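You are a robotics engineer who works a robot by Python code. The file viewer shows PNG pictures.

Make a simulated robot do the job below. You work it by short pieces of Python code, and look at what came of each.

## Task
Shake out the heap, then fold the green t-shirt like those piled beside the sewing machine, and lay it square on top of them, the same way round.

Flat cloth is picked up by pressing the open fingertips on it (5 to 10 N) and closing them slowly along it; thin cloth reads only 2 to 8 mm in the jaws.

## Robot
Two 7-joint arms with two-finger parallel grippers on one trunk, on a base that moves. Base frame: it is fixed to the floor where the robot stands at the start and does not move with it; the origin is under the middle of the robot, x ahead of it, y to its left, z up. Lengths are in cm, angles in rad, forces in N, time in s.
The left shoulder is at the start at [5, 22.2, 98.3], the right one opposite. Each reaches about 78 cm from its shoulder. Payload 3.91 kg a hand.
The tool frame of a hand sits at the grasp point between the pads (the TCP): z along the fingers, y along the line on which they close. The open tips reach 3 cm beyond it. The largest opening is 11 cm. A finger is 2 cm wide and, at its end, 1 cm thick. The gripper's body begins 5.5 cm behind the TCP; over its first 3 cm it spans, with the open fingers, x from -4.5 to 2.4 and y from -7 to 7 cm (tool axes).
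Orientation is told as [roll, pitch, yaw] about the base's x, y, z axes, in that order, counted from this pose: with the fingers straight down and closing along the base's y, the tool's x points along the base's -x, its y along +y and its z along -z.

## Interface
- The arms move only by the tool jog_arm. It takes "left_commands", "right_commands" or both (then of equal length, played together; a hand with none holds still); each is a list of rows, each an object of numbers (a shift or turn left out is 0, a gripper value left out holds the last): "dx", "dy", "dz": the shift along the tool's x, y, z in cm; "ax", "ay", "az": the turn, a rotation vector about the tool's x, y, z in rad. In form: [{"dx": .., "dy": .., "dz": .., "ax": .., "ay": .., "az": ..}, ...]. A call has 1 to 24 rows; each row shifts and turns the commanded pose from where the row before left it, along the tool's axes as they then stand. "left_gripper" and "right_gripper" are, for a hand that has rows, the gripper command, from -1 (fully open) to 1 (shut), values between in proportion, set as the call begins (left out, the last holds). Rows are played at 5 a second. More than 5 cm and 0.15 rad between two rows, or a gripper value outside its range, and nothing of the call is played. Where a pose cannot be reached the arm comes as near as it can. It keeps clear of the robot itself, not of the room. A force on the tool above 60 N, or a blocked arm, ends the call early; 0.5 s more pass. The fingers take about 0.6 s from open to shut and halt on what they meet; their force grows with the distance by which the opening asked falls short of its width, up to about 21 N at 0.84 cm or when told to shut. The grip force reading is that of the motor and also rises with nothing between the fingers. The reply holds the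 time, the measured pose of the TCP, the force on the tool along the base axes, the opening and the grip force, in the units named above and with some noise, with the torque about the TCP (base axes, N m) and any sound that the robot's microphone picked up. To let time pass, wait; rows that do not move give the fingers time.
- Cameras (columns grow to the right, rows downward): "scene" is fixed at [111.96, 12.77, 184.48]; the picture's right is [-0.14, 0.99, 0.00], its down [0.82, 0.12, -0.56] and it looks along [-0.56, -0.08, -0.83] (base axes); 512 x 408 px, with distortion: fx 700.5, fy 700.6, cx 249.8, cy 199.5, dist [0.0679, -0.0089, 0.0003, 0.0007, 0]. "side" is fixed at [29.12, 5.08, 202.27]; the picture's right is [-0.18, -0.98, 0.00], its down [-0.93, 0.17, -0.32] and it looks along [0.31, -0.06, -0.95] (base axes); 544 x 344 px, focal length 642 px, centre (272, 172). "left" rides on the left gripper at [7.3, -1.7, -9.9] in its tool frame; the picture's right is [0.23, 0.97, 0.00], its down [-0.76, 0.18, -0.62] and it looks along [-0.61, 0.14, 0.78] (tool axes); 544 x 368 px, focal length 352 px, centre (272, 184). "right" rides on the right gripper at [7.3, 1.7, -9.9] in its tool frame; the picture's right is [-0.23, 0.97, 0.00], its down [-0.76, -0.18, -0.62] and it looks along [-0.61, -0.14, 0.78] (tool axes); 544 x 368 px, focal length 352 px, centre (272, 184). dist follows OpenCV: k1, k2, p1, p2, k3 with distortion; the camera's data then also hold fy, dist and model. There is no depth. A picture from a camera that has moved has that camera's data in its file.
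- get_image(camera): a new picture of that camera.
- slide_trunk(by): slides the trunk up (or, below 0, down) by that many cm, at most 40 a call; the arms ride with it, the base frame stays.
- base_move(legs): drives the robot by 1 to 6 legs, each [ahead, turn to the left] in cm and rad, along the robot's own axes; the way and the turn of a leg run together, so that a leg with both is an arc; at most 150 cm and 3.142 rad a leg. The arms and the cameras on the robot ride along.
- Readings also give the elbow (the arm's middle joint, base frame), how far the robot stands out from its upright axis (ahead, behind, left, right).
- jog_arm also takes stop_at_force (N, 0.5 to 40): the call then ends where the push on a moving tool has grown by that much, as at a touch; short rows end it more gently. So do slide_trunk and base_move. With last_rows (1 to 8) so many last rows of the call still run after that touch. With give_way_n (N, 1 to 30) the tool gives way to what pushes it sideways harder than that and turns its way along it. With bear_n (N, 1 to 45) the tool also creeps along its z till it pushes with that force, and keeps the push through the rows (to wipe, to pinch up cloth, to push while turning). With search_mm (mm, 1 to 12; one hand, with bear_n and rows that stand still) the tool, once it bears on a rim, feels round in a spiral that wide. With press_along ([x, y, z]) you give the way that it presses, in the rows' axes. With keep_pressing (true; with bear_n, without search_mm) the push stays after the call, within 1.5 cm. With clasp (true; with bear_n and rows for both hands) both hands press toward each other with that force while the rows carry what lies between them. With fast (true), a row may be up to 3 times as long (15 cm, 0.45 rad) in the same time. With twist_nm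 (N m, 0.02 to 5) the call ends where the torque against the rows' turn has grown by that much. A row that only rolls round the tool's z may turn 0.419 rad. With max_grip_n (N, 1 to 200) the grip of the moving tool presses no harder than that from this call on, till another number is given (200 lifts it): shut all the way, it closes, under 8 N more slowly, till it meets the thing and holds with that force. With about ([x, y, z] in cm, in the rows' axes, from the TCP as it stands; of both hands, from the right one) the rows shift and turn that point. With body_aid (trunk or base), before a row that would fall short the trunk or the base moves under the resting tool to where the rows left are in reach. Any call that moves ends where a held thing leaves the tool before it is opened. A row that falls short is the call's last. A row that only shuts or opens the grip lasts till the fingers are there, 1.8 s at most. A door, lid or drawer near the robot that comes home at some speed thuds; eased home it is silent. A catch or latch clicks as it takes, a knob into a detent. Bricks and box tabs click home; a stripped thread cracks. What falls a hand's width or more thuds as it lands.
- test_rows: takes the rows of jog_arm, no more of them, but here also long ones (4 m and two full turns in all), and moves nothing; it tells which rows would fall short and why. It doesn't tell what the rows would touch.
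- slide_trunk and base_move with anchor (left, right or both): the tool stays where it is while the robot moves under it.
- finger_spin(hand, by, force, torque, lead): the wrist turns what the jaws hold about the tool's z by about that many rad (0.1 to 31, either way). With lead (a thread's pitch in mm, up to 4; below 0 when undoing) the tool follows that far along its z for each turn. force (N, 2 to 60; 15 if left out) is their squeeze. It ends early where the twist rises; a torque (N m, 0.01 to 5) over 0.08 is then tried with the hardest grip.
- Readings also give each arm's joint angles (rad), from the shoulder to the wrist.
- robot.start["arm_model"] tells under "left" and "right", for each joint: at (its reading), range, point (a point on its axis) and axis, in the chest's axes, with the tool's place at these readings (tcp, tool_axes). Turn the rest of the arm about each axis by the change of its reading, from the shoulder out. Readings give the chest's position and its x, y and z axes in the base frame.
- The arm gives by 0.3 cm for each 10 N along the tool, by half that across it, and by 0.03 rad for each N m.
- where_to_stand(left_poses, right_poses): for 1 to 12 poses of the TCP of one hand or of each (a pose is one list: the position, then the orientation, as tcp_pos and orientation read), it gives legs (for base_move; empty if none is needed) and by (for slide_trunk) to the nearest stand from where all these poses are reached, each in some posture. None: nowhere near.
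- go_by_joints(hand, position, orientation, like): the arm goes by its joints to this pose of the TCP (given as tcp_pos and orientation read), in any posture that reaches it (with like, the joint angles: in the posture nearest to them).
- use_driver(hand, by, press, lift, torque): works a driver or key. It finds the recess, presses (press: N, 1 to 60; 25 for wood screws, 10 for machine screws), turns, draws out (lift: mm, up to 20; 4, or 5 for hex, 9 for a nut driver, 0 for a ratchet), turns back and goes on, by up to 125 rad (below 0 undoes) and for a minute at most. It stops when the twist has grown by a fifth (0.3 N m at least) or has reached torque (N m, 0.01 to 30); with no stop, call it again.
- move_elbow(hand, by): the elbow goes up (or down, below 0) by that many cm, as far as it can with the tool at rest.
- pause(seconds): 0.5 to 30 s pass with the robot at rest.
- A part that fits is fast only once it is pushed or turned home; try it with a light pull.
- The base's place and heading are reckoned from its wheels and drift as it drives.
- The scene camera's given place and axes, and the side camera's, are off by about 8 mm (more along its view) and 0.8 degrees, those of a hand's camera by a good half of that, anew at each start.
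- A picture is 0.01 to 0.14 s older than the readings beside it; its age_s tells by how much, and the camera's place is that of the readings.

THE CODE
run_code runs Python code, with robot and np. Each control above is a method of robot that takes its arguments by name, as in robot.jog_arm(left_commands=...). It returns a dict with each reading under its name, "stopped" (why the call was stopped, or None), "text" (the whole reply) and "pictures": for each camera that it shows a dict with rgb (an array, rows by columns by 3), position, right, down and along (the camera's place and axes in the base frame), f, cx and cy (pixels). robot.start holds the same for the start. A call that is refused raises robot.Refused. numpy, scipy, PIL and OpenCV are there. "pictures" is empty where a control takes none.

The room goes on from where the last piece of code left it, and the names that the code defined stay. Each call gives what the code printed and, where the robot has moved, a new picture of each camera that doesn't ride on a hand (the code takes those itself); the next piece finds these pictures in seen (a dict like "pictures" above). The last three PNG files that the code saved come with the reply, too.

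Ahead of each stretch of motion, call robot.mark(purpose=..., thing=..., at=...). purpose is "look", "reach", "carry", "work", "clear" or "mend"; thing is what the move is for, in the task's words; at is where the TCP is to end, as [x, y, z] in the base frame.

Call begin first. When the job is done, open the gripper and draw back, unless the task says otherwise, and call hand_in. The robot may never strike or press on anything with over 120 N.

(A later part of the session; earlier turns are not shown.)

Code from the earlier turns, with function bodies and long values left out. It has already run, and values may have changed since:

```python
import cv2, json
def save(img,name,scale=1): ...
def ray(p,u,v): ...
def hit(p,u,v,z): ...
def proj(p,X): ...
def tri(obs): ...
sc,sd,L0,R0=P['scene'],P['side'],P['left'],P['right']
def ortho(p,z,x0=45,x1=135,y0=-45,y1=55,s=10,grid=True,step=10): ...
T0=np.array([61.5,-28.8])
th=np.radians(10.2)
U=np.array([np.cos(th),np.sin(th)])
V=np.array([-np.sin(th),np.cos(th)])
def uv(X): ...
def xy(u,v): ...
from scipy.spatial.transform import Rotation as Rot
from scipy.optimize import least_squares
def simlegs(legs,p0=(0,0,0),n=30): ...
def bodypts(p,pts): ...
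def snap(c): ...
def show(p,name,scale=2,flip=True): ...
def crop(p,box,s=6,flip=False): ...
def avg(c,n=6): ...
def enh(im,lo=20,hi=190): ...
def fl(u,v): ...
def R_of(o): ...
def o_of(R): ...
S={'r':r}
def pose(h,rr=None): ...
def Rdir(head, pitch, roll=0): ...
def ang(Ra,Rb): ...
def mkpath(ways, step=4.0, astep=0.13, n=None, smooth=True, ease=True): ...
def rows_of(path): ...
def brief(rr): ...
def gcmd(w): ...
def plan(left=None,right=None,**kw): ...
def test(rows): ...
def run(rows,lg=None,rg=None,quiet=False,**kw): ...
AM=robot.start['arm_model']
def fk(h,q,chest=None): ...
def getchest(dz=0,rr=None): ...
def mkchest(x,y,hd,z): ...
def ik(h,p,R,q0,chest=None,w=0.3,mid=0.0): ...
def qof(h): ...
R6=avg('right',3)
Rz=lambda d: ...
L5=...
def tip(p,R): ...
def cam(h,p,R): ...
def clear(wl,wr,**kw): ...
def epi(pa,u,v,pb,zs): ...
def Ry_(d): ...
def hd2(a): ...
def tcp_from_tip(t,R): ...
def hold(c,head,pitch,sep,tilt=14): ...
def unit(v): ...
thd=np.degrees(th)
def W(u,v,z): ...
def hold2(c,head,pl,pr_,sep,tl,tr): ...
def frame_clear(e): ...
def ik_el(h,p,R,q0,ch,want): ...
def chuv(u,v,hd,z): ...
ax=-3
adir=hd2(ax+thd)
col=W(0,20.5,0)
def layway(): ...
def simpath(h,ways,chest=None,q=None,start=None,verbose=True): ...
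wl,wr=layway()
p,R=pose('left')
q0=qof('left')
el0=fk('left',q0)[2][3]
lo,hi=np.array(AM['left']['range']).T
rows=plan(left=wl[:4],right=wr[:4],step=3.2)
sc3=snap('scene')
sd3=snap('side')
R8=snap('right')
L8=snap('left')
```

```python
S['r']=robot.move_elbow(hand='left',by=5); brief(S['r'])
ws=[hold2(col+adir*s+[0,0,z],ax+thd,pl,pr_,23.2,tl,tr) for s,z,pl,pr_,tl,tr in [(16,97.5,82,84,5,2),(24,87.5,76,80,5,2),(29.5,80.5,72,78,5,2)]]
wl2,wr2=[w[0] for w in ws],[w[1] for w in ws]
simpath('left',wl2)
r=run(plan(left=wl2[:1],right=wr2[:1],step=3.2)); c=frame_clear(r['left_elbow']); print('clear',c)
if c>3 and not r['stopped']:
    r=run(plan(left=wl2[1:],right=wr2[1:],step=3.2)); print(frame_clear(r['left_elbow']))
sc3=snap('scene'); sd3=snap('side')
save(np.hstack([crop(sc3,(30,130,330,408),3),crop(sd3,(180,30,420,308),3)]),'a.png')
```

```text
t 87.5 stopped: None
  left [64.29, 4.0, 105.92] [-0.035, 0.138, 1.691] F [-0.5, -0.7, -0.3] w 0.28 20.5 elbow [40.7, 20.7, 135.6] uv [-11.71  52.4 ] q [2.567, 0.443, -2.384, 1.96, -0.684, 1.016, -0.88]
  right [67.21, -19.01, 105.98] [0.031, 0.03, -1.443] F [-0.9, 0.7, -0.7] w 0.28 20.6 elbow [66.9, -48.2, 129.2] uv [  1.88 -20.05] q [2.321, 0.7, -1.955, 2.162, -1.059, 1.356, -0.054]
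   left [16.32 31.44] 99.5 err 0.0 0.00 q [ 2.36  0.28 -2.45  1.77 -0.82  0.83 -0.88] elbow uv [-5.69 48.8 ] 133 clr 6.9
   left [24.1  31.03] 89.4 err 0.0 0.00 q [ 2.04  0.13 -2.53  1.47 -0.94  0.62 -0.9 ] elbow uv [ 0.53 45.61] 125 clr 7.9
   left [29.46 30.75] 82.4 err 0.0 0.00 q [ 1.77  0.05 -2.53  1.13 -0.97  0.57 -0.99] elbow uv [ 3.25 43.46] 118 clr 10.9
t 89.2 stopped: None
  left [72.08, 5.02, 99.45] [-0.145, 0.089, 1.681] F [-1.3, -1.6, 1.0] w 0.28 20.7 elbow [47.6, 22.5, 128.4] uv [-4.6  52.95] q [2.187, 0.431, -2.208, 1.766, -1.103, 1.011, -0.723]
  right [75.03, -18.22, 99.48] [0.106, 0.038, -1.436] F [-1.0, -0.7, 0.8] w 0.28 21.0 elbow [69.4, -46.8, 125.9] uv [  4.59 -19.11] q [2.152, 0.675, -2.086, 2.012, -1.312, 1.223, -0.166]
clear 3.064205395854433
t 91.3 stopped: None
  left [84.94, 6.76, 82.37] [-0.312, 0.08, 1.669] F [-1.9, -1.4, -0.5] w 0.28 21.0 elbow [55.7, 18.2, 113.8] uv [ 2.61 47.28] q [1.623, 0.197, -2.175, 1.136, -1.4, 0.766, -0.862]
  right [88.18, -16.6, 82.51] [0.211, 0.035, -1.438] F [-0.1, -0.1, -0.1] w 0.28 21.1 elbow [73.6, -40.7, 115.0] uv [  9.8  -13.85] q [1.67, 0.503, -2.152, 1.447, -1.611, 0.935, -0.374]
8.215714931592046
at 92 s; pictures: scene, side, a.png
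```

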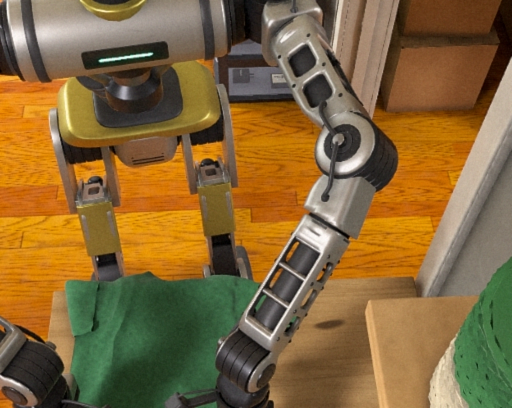

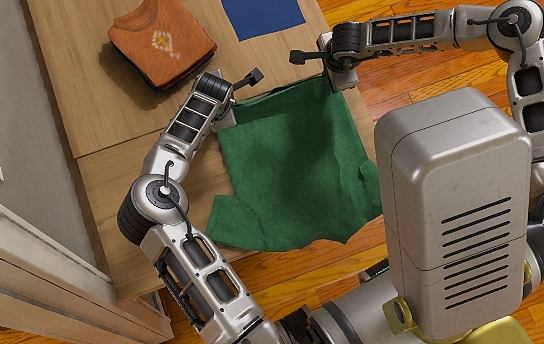

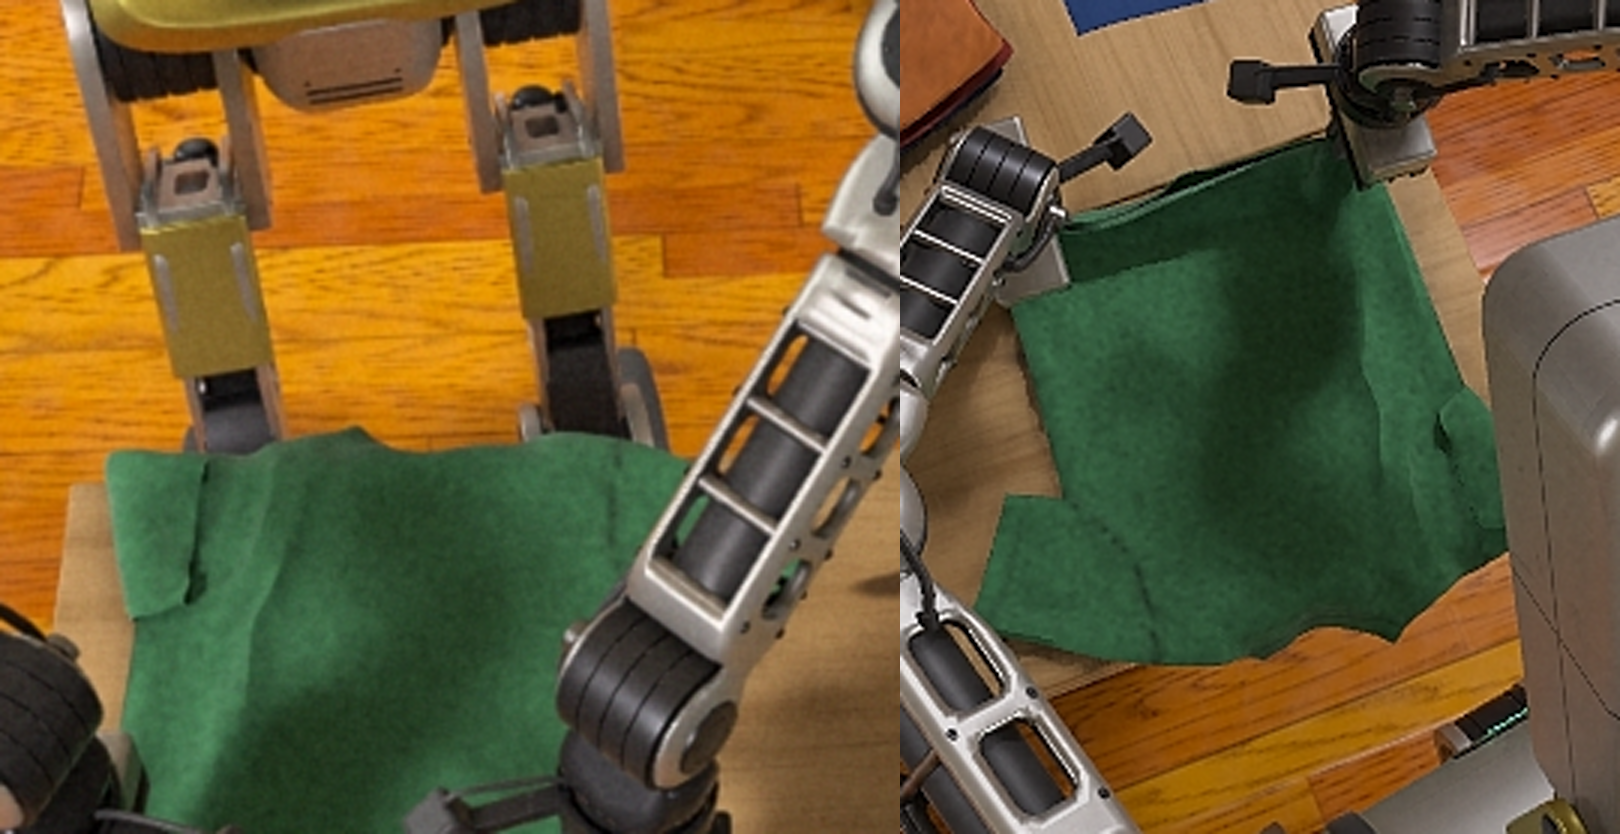

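```python
def orthoT(p,z,u0=-8,u1=62,v0=-8,v1=52,s=14,grid=True,step=5):
    us=u1-(np.arange(int((u1-u0)*s))+.5)/s; vs=v1-(np.arange(int((v1-v0)*s))+.5)/s
    A_,B_=np.meshgrid(us,vs,indexing='ij')
    XY=T0+A_[...,None]*U+B_[...,None]*V
    Wd=np.concatenate([XY,np.full(A_.shape+(1,),float(z))],-1)
    m=proj(p,Wd).astype(np.float32)
    m[((Wd-np.array(p['position']))@np.array(p['along']))<=0]=-10
    im=cv2.remap(np.ascontiguousarray(p['rgb']),m[...,0],m[...,1],cv2.INTER_CUBIC)
    if grid:
        ov=im.copy()
        us_=range(int(np.ceil(u0/step))*step,int(u1)+1,step); vs_=range(int(np.ceil(v0/step))*step,int(v1)+1,step)
        for x in us_: r_=int((u1-x)*s); cv2.line(ov,(0,r_),(im.shape[1],r_),(255,255,255),1)
        for y in vs_: c=int((v1-y)*s); cv2.line(ov,(c,0),(c,im.shape[0]),(255,255,255),1)
        im=cv2.addWeighted(im,.78,ov,.22,0)
        for x in us_: cv2.putText(im,str(x),(2,int((u1-x)*s)-2),0,.45,(255,255,0),1)
        for y in vs_: cv2.putText(im,str(y),(int((v1-y)*s)+2,12),0,.45,(255,255,0),1)
    return im
def bright(im,g=0.75): return (255*(im/255.)**g).astype(np.uint8)
sc3=avg('scene',3); sd3=avg('side',3)
save(bright(np.hstack([orthoT(sd3,75.7,u1=50),orthoT(sc3,75.7,u1=50)])),'a.png')
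```

```text
at 92 s; pictures: a.png
```

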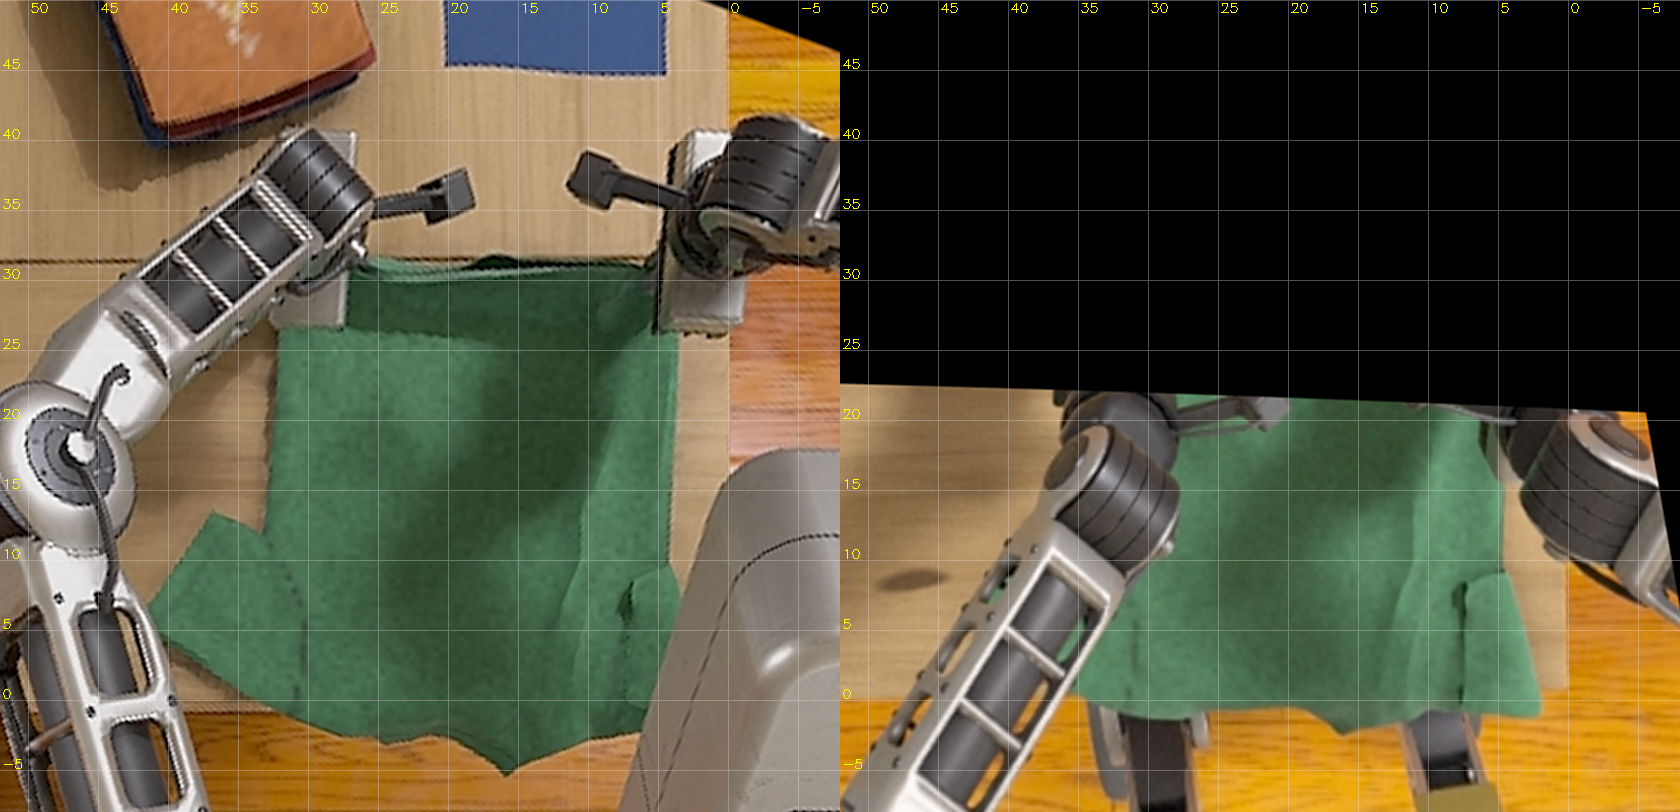

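```python
ws=[hold2(col+adir*s+[0,0,z],ax+thd,pl,pr_,sep,tl,tr) for s,z,pl,pr_,sep,tl,tr in [(32,78.3,72,80,23.8,3,1),(34.5,77.3,72,82,24.2,2,0)]]
wl2,wr2=[w[0] for w in ws],[w[1] for w in ws]
rows=plan(left=wl2,right=wr2,step=1.5); t=test(rows)
if 'every row' in t['text']:
    r=run(rows)
    R8=snap('right'); L8=snap('left'); sd3=avg('side',2); sc3=avg('scene',2)
    save(np.vstack([L8['rgb'],R8['rgb']]),'r.png',1.4)
    save(bright(np.hstack([orthoT(sd3,75.7,u1=50),orthoT(sc3,75.7,u1=50)])),'a.png')
```

```text
6 rows: every row is in reach
t 93.9 stopped: None
  left [89.96, 7.66, 79.42] [-0.318, 0.031, 1.684] F [-4.3, -0.6, 3.3] w 0.28 20.9 elbow [57.6, 12.1, 108.2] uv [ 3.4  40.94] q [1.428, -0.016, -2.093, 0.6, -1.314, 0.857, -1.155]
  right [93.27, -16.34, 79.42] [0.141, 0.005, -1.452] F [-1.4, -0.2, 2.5] w 0.28 20.9 elbow [73.7, -36.4, 110.7] uv [10.66 -9.64] q [1.511, 0.361, -2.073, 1.002, -1.436, 1.007, -0.698]
at 94 s; pictures: scene, side, r.png, a.png
```

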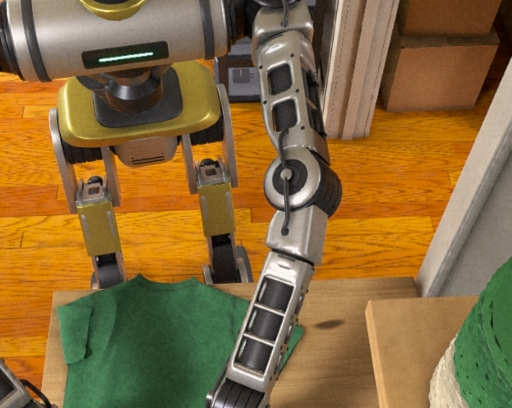

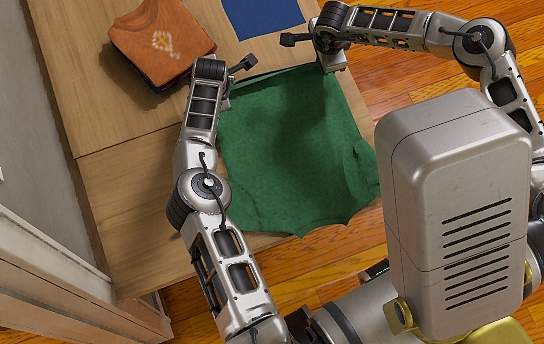

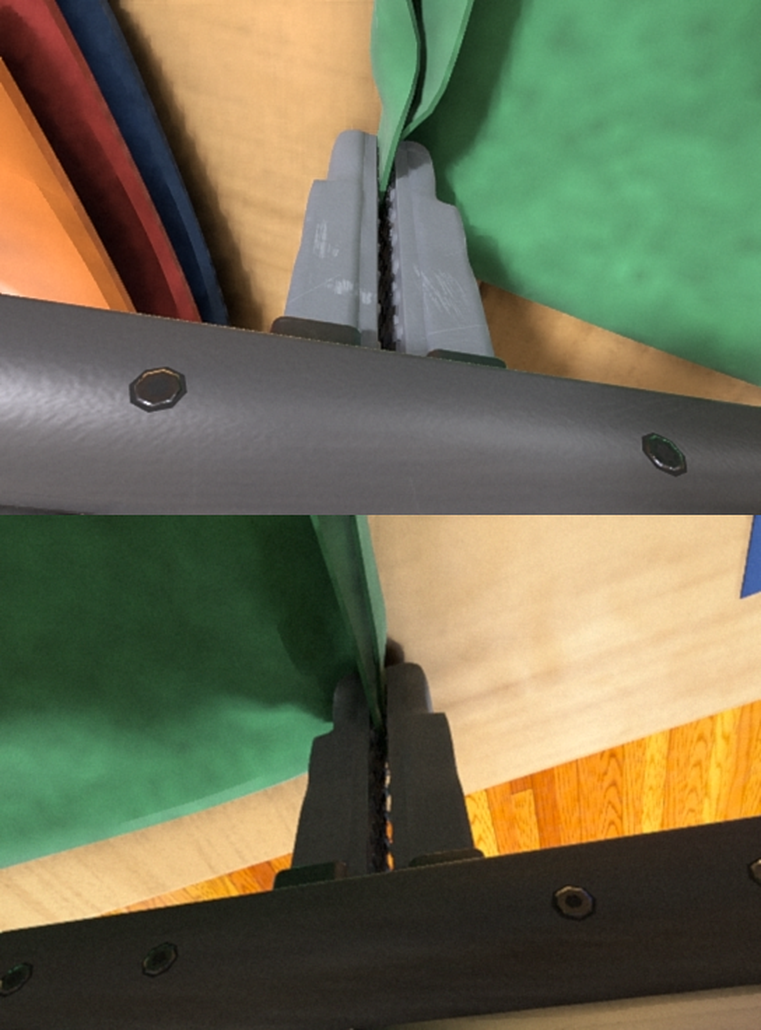

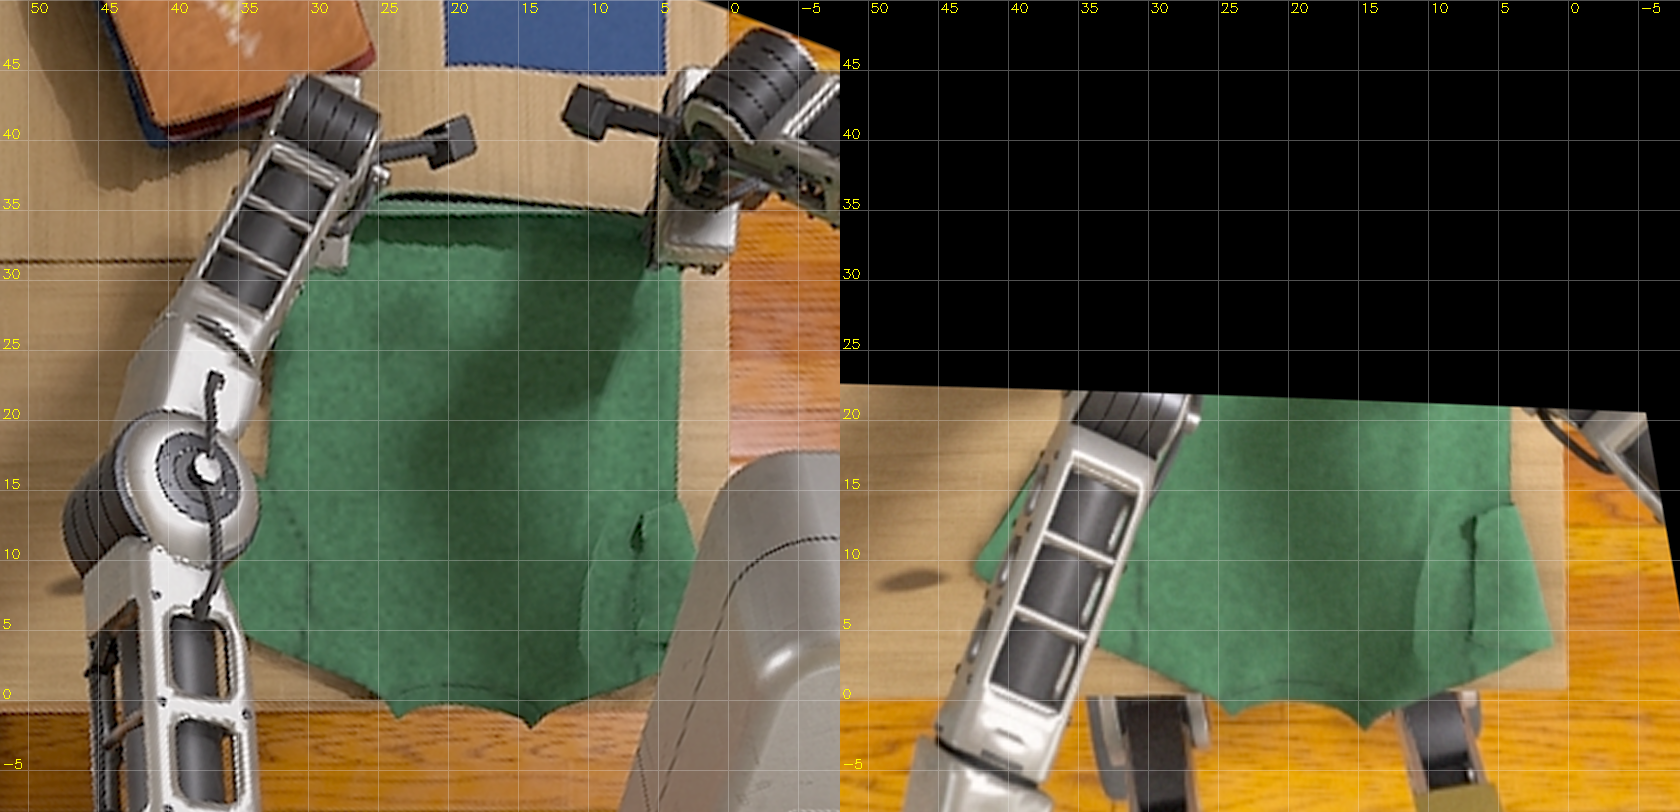

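```python
print('cabinet',[uv(hit(L5,*a,0)) for a in [(384,30),(502,111),(505,128)]])
print('floor seen by side cam',[uv(hit(sd,*a,0)) for a in [(543,0),(543,170),(543,310)]])
print('leg',uv(hit(R0,304,139,0)),uv(hit(R0,297,141,0)),uv(hit(R0,312,138,0)),'brown',[uv(hit(R0,*a,0)) for a in [(349,158),(410,133),(356,183)]])
print('far wall',[uv(hit(R6,*a,0)) for a in [(405,160),(395,230),(388,227)]])
# knees now
for z in (45,50,55,60): print(z,[bodypts(np.r_[0,0,-.338],[hit(sc3,*a,z)[:2]-[31.74,-18.14]])[0] for a in [(108,262),(222,250),(100,230),(215,215)]])
def RB(x,y,z,bp=None):
    bp=np.array(S['r']['robot x, y, heading']) if bp is None else bp
    return np.r_[bodypts(bp,[[x,y]])[0],z]
hb=np.degrees(S['r']['robot x, y, heading'][2])
pl,Rl=pose('left'); pr,Rr=pose('right')
wl=[(pl+[0.5,0,6],Rl),(RB(50,4,98),Rdir(hb,80,-90)@Ry_(4))]
wr=[(pr+[0.5,0,6],Rr),(RB(48,-22,98),Rdir(hb,85,90)@Ry_(4))]
simpath('left',wl); simpath('right',wr)
```

```text
cabinet [array([  70.21, -162.01]), array([ -12.04, -166.99]), array([ -18.78, -155.71])]
floor seen by side cam [array([  64.83, -100.82]), array([  6.57, -69.48]), array([-34.16, -47.58])]
leg [33.64  5.43] [33.42  2.7 ] [34.43  8.34] brown [array([48.78, 18.64]), array([46.88, 42.53]), array([62.09, 17.9 ])]
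far wall [array([196.89, -57.03]), array([ 204.3 , -111.71]), array([ 193.92, -105.24])]
45 [array([  3.29, -14.06]), array([ 5.18, 11.8 ]), array([ -5.62, -15.21]), array([-4.58, 11.79])]
50 [array([  6.25, -13.46]), array([ 8.07, 11.47]), array([ -2.33, -14.57]), array([-1.34, 11.46])]
55 [array([  9.21, -12.86]), array([10.97, 11.14]), array([  0.95, -13.94]), array([ 1.91, 11.13])]
60 [array([ 12.17, -12.27]), array([13.86, 10.81]), array([  4.23, -13.3 ]), array([ 5.15, 10.8 ])]
   left [34.96 30.76] 85.4 err 0.0 0.00 q [ 1.56  0.03 -2.08  0.72 -1.3   0.94 -1.11] elbow uv [ 3.65 42.32] 112 clr 13.2
   left [21.32 27.68] 98.0 err 0.0 0.00 q [ 2.02  0.27 -2.08  1.53 -1.23  1.1  -0.46] elbow uv [-0.58 49.01] 125 clr 6.5
   right [33.97  6.55] 85.4 err 0.0 0.00 q [ 1.63  0.4  -2.05  1.08 -1.41  1.1  -0.7 ] elbow uv [ 10.52 -10.83] 114 clr 65.8
   right [23.49  1.69] 98.0 err 0.0 0.00 q [ 1.97  0.82 -2.    1.71 -1.34  1.3  -0.75] elbow uv [  4.5  -22.41] 121 clr 69.8
at 94 s; pictures: none, as the robot has not moved
```

```python
robot.mark(purpose="clear",thing="green t-shirt",at=wl[1][0].round(1).tolist())
rows=plan(left=wl,right=wr,step=3.2)
rows={h:[{},{}]+v for h,v in rows.items()}
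r=run(rows,lg=gcmd(4),rg=gcmd(4))
sd3=avg('side',3); sc3=avg('scene',3)
save(bright(np.hstack([orthoT(sd3,75.7,u1=50),orthoT(sc3,75.7,u1=50)])),'a.png')
R8=snap('right'); L8=snap('left'); save(np.vstack([L8['rgb'],R8['rgb']]),'r.png',1.4)
```

```text
t 97.8 stopped: None
  left [77.59, 2.22, 97.89] [-0.173, 0.066, 1.899] F [-0.2, -0.3, -1.1] w 3.99 0.1 elbow [52.3, 19.5, 124.8] uv [-0.5  49.17] q [2.009, 0.279, -2.072, 1.532, -1.244, 1.11, -0.454]
  right [84.42, -22.93, 97.95] [0.091, 0.066, -1.223] F [-0.7, -0.3, 0.1] w 3.99 0.1 elbow [70.0, -50.0, 121.0] uv [  4.61 -22.37] q [1.967, 0.815, -1.997, 1.712, -1.34, 1.299, -0.754]
at 98 s; pictures: scene, side, a.png, r.png
```

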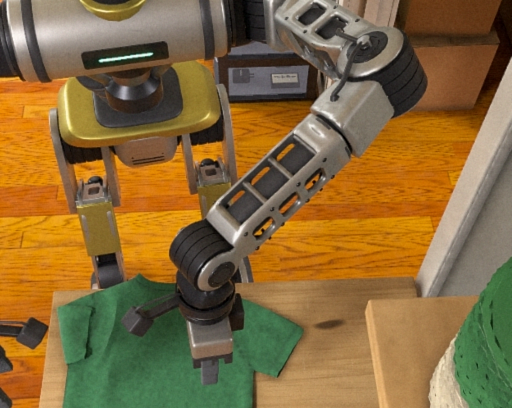

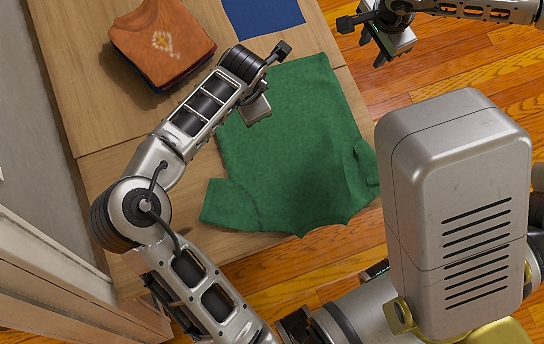

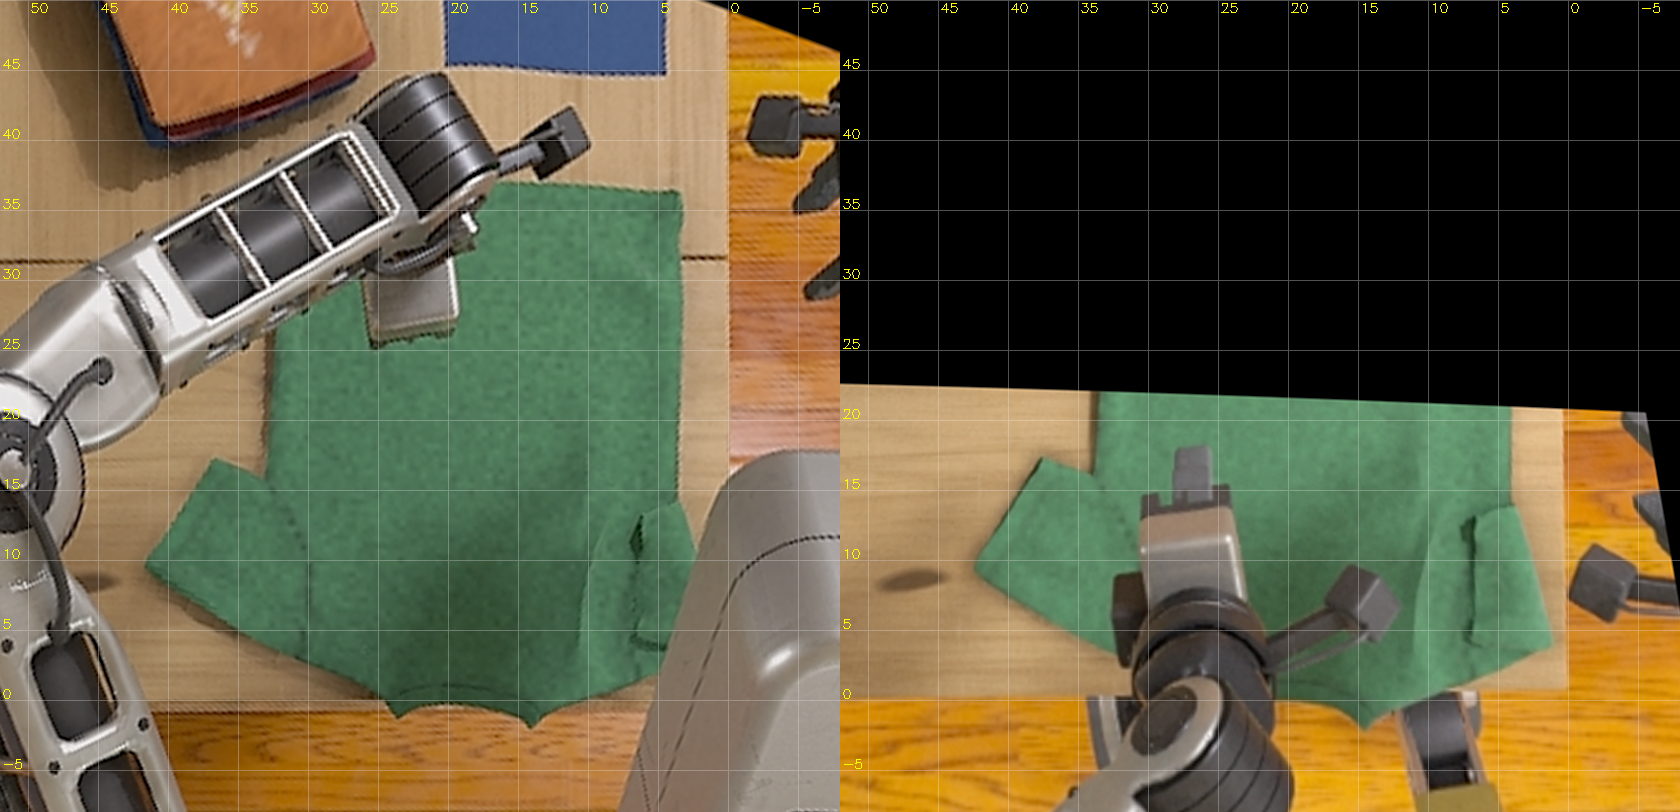

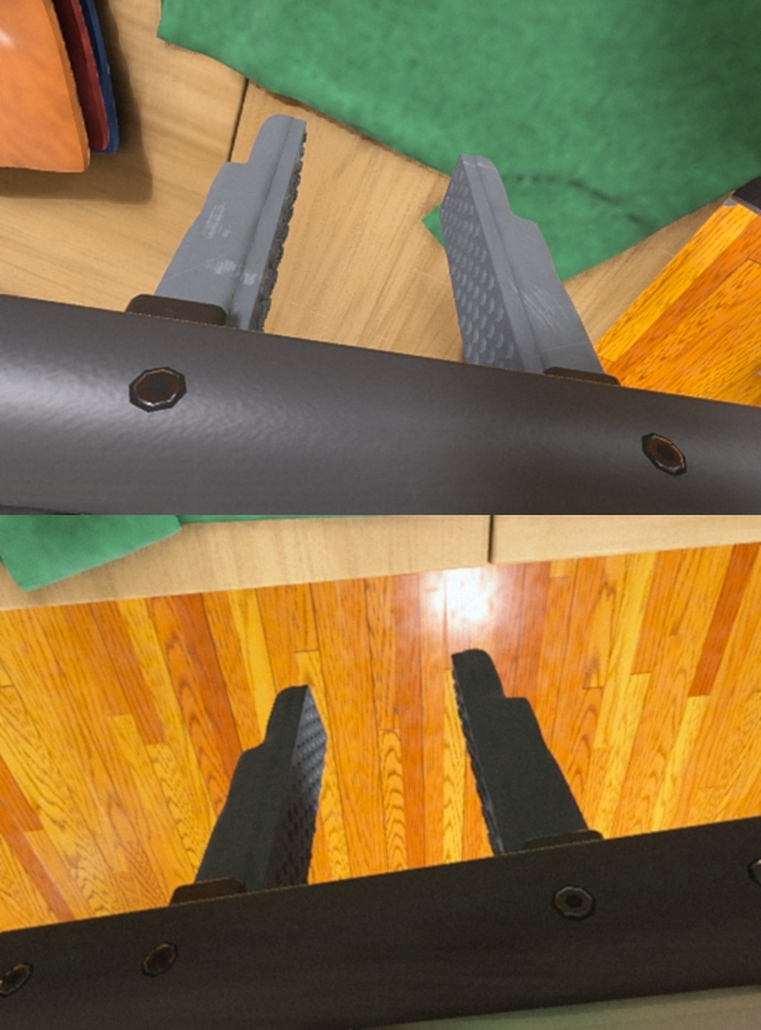

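```python
print(S['r']['stands out'])
bp=np.array(S['r']['robot x, y, heading']); goal=np.r_[xy(25,-19.5),th+np.pi/2]
def L_(q): return [[0,-1.68],[q[0],0],[46,1.52],[q[1],0],[23,q[2]]]
q=least_squares(lambda q: simlegs(L_(q),bp)[-1]-goal,[20,8,1.57]).x
legs=[[round(float(a),2),round(float(b),4)] for a,b in L_(q)]; print(legs)
tr=simlegs(legs,bp); T=np.array([uv(p) for p in tr])
d=np.hypot(np.maximum(-T[:,0],0),np.maximum(-T[:,1],0))
for i in range(0,len(tr),10): print(T[i],round(np.degrees(tr[i,2]-th)),round(d[i],1))
```

```text
[54.0, 29.0, 36.0, 50.0]
[[0.0, -1.68], [21.2, 0.0], [46.0, 1.52], [6.46, 0.0], [23.0, 1.5708]]
[-27.4   15.76] 9 27.4
[-27.4   15.76] -23 27.4
[-27.4   15.76] -55 27.4
[-27.4   15.76] -87 27.4
[-27.04   8.7 ] -87 27.0
[-26.68   1.65] -87 26.7
[-26.33  -5.41] -87 26.9
[-21.78 -19.89] -58 29.5
[-10.79 -30.34] -29 32.2
[  3.9  -34.14] 0 34.1
[  6.05 -34.14] 0 34.1
[  8.21 -34.14] 0 34.1
[ 10.36 -34.14] 0 34.1
[ 17.68 -32.18] 30 32.2
[ 23.04 -26.82] 60 26.8
[ 25.  -19.5] 90 19.5
at 98 s; pictures: none, as the robot has not moved
```

```python
robot.mark(purpose="reach",thing="sides of the green t-shirt, from the table's free side",at=W(21,30,98).round(1).tolist())
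r=robot.base_move(legs=legs); S['r']=r; print(r['text'])
print(uv(r['robot x, y, heading']))
sd3=avg('side',3); sc3=avg('scene',3); R8=avg('right',2); L8=avg('left',2)
save(np.vstack([L8['rgb'],R8['rgb']]),'r.png',1.4)
save(bright(np.hstack([orthoT(sd3,75.7,u1=50),orthoT(sc3,75.7,u1=50)])),'a.png')
```

```text
t: 114.8
left_tcp_pos: [98.68, -0.79, 97.81]
left_orientation: [-0.169, 0.068, 2.871]
left_wrist_force: [1.1, 0.5, -0.4]
left_torque: [-0.1, 0.18, -0.12]
left_grip_width: 3.99
left_grasp_force: 0.1
left_joint angles: [2.004, 0.279, -2.068, 1.527, -1.244, 1.112, -0.457]
left_elbow: [70.2, -11.89, 124.7]
right_tcp_pos: [123.31, -9.4, 97.93]
right_orientation: [0.089, 0.064, -0.253]
right_wrist_force: [-0.8, -0.3, 1.8]
right_torque: [-0.04, -0.06, 0.15]
right_grip_width: 3.99
right_grasp_force: 0.1
right_joint angles: [1.963, 0.815, -1.993, 1.71, -1.342, 1.302, -0.756]
right_elbow: [137.5, -36.6, 120.9]
trunk travel left (down, up): [-37.6, 10.7]
robot x, y, heading: [89.66, -49.89, 1.304]
stands out: [54.0, 29.0, 36.0, 50.0]
chest position: [89.74, -50.05, 113.37]
chest axes: [[0.2588, 0.9659, 0.0], [-0.9659, 0.2588, 0.0], [0.0, 0.0, 1.0]]
stops so far: 1
stopped in leg 5: the robot was blocked (the scanner: something stands in the base's way); the commanded pose is now the measured one
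[ 23.98 -25.74]
at 115 s; pictures: scene, side, r.png, a.png
```

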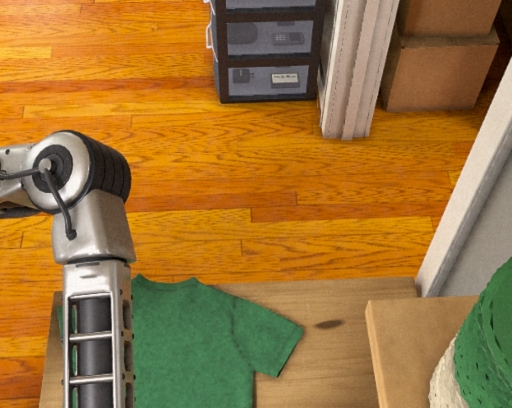

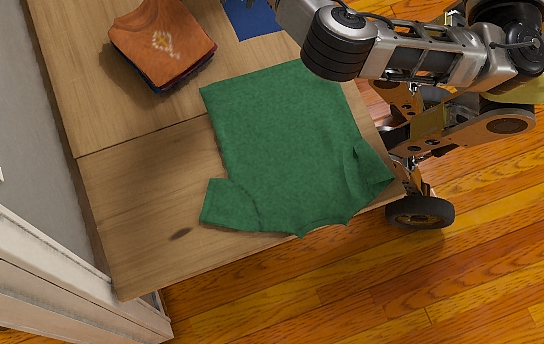

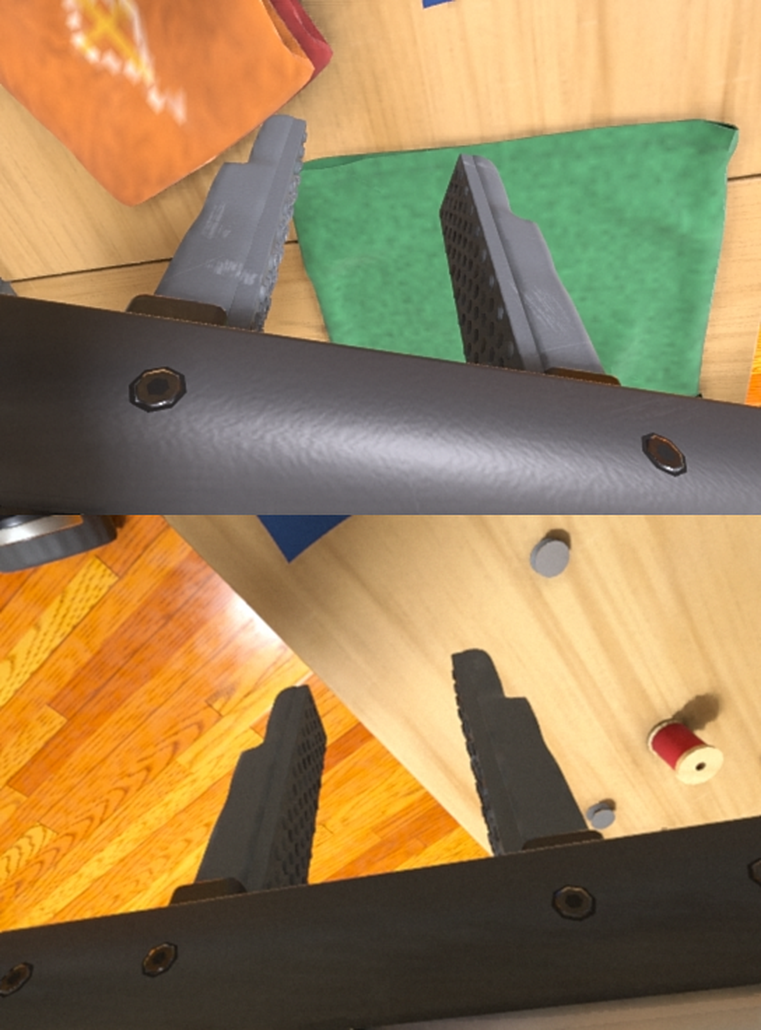

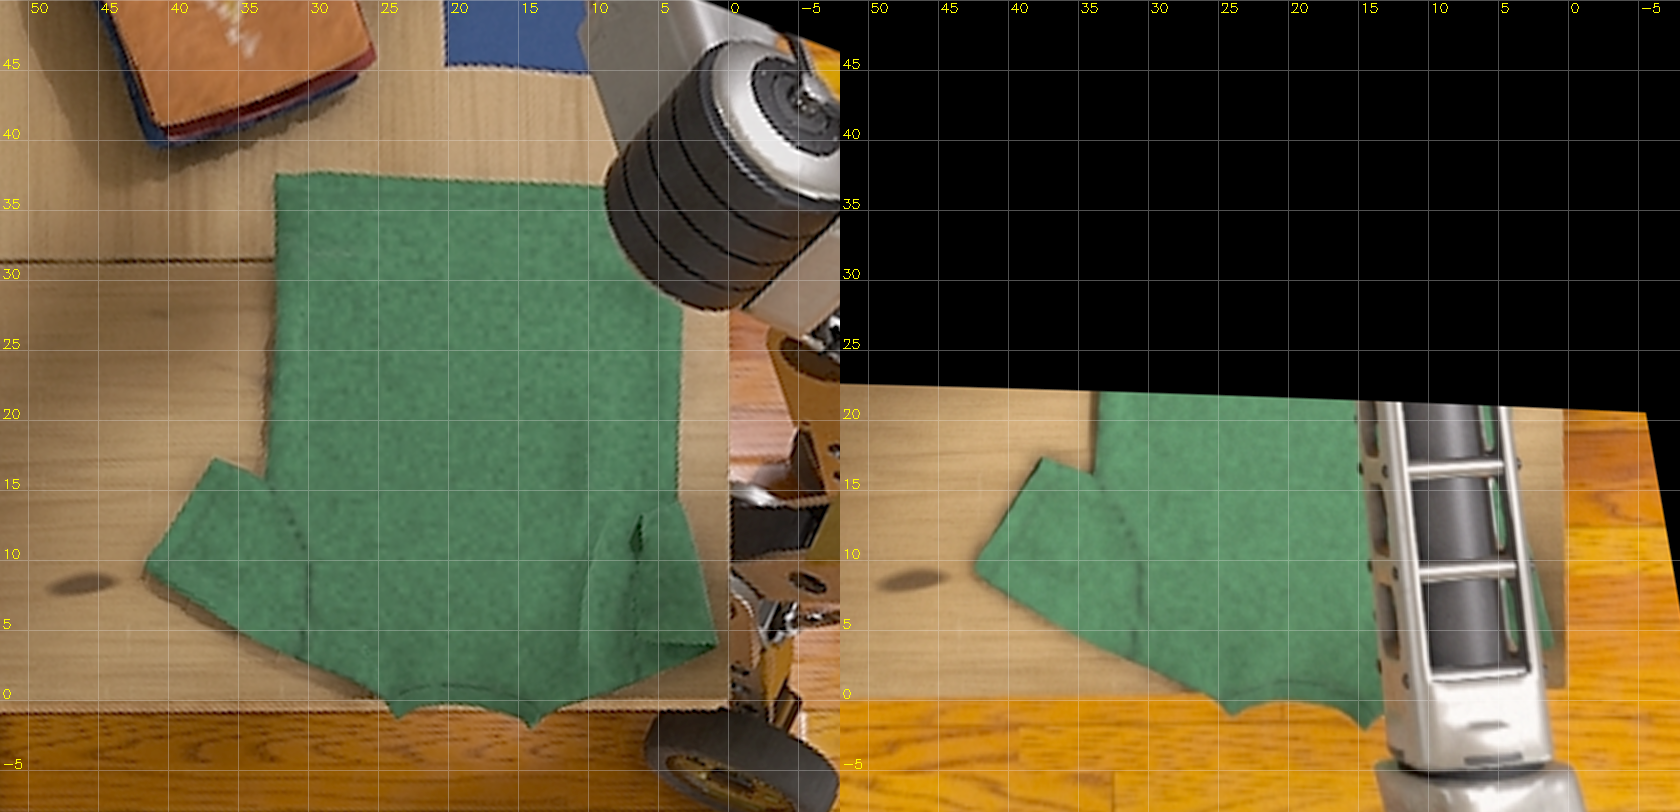

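```python
def blend(a,b): return cv2.addWeighted(a,.5,b,.5,0)
a=orthoT(L8,75.5,u0=20,u1=60,v0=-5,v1=45,s=16); b=orthoT(sd3,75.5,u0=20,u1=60,v0=-5,v1=45,s=16)
save(np.hstack([a,b]),'a.png')
a=orthoT(R8,75.3,u0=35,u1=85,v0=-10,v1=40,s=12)
save(a,'r.png')
print(uv(hit(L8,526.4,90.7,75.7)))
```

```text
[34.64  3.41]
at 115 s; pictures: a.png, r.png
```

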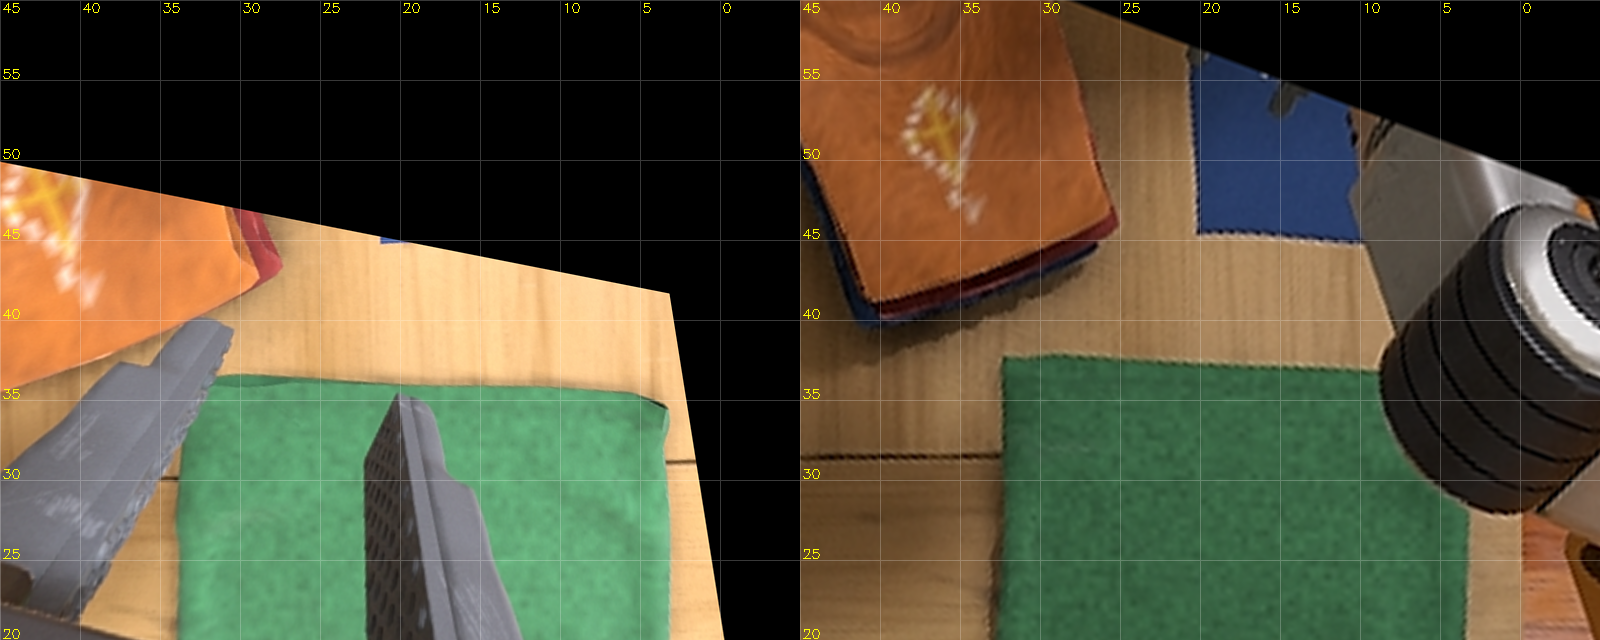

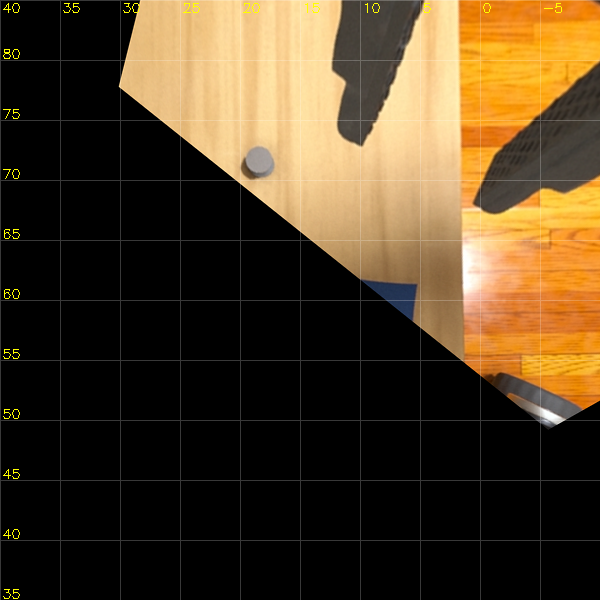

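```python
robot.mark(purpose="reach",thing="far sleeve and hem corner of the green t-shirt",at=W(15,37,79).round(1).tolist())
r=robot.base_move(legs=[[-0.3,0.33]]); S['r']=r; print(r['stopped'],uv(r['robot x, y, heading']),np.degrees(r['robot x, y, heading'][2]-th))
if not r['stopped']:
    r=robot.slide_trunk(by=-8); S['r']=r; brief(r)
sd3=avg('side',3); sc3=avg('scene',3); R8=avg('right',2); L8=avg('left',2)
save(np.vstack([L8['rgb'],R8['rgb']]),'r.png',1.4)
```

```text
None [ 23.89 -26.11] 83.87966996048117
t 118.1 stopped: None
  left [81.9, -0.86, 89.94] [-0.169, 0.07, -3.075] F [-0.2, -1.4, -1.0] w 3.99 0.0 elbow [58.6, -20.8, 116.7] uv [-1.44  8.39] q [2.005, 0.281, -2.065, 1.527, -1.243, 1.115, -0.457]
  right [107.97, -0.89, 90.04] [0.089, 0.066, 0.084] F [-1.4, 0.1, 0.5] w 3.99 0.1 elbow [130.3, -21.9, 113.0] uv [68.93 -5.39] q [1.967, 0.817, -1.993, 1.71, -1.34, 1.304, -0.756]
at 118 s; pictures: scene, side, r.png
```

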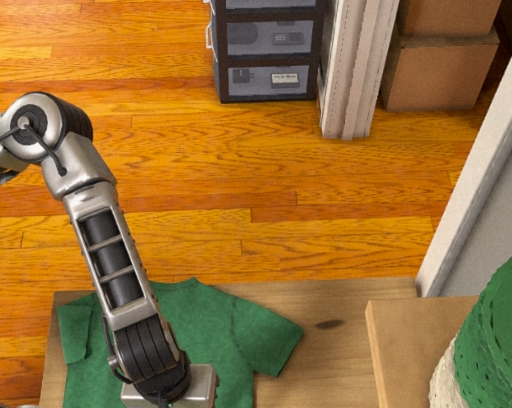

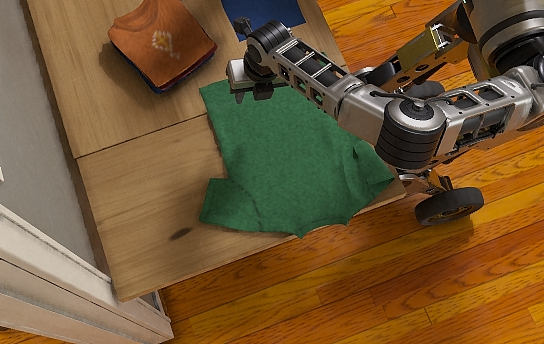

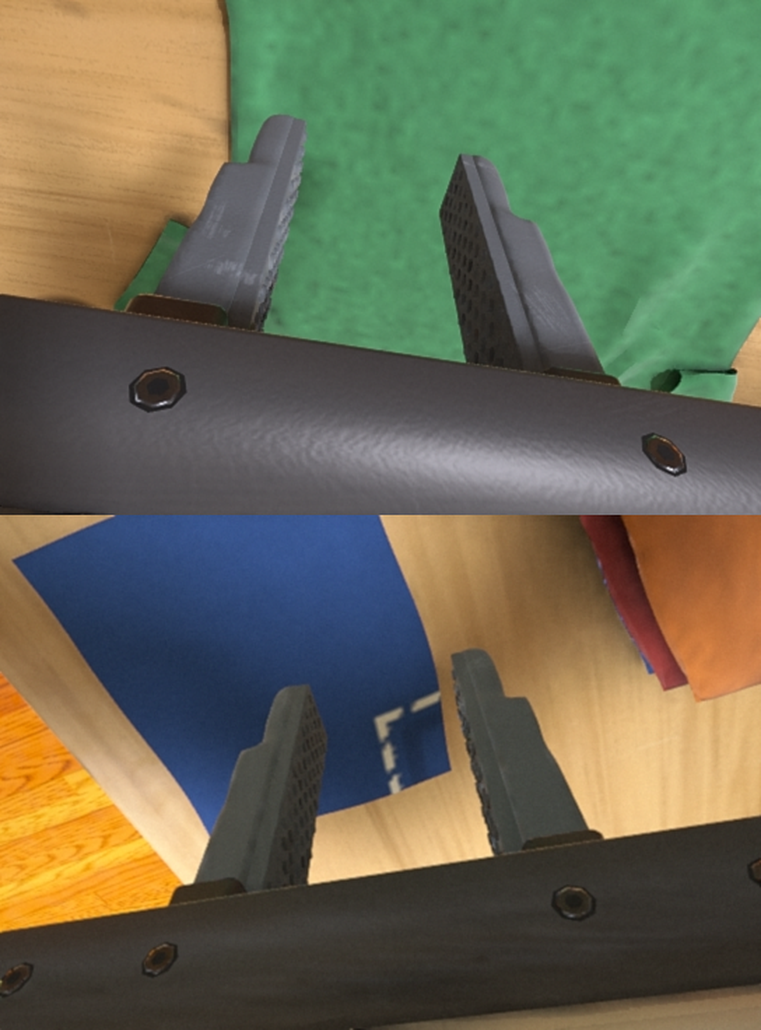

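```python
HF=thd+90
RfL=Rdir(HF,85,-90); RfR=Rdir(HF,86,90)
def at_tip(u,v,z,R): return W(u,v,z)-3*R[:,2]   # TCP for the fingertips' middle at (u,v,z)
wl=[(at_tip(11.3,37.0,80.5,RfL),RfL)]
wr=[(at_tip(38,25,86,RfR),RfR),(at_tip(33.8,30.3,80.5,RfR),RfR)]
wl=[((pose('left')[0]*.4+wl[0][0]*.6)+[0,0,1],RfL)]+wl
simpath('left',wl); simpath('right',wr); clear(wl,wr)
rows=plan(left=wl,right=wr,step=3.5); t=test(rows)
if 'every row' in t['text']:
    r=run(rows,lg=gcmd(3.6),rg=gcmd(3.6))
    sd3=avg('side',3); sc3=avg('scene',3); R8=avg('right',2); L8=avg('left',2)
    save(np.vstack([L8['rgb'],R8['rgb']]),'r.png',1.6)
```

```text
left [16.79 31.6 ] 87.1 err 0.0 0.00 q [ 1.87  0.32 -2.11  1.18 -1.19  1.24 -0.73] elbow uv [-2.44  9.54] 113 clr 46.0
   left [11.3  36.74] 83.5 err 0.0 0.00 q [ 1.73  0.31 -2.11  0.87 -1.18  1.24 -0.99] elbow uv [-2.14 10.37] 109 clr 45.1
   right [38.   24.79] 89.0 err 0.0 0.00 q [ 1.86  0.35 -1.94  1.38 -1.3   1.33 -0.72] elbow uv [57.82  3.06] 113 clr 52.4
   right [33.8  30.09] 83.5 err 0.0 0.00 q [ 1.69  0.09 -1.95  0.95 -1.3   1.3  -0.86] elbow uv [50.53  5.93] 108 clr 49.6
tips [25.8 24.9 23.5 22.6 22.4 22.5 23.  23.5]
cams [12.8 11.7 10.2  9.5  9.5  9.7  9.9 10.2]
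8 rows: every row is in reach
t 120.1 stopped: None
  left [66.11, 9.35, 83.37] [-0.089, -0.002, -2.963] F [1.4, -0.9, 0.2] w 3.57 0.2 elbow [57.5, -19.0, 108.7] uv [-2.2  10.35] q [1.723, 0.316, -2.087, 0.871, -1.199, 1.244, -0.99]
  right [89.48, 6.79, 83.36] [0.066, 0.0, 0.176] F [0.6, 0.2, 0.8] w 3.6 0.1 elbow [110.1, -14.0, 108.0] uv [50.45  5.96] q [1.688, 0.093, -1.943, 0.948, -1.304, 1.3, -0.862]
at 120 s; pictures: scene, side, r.png
```

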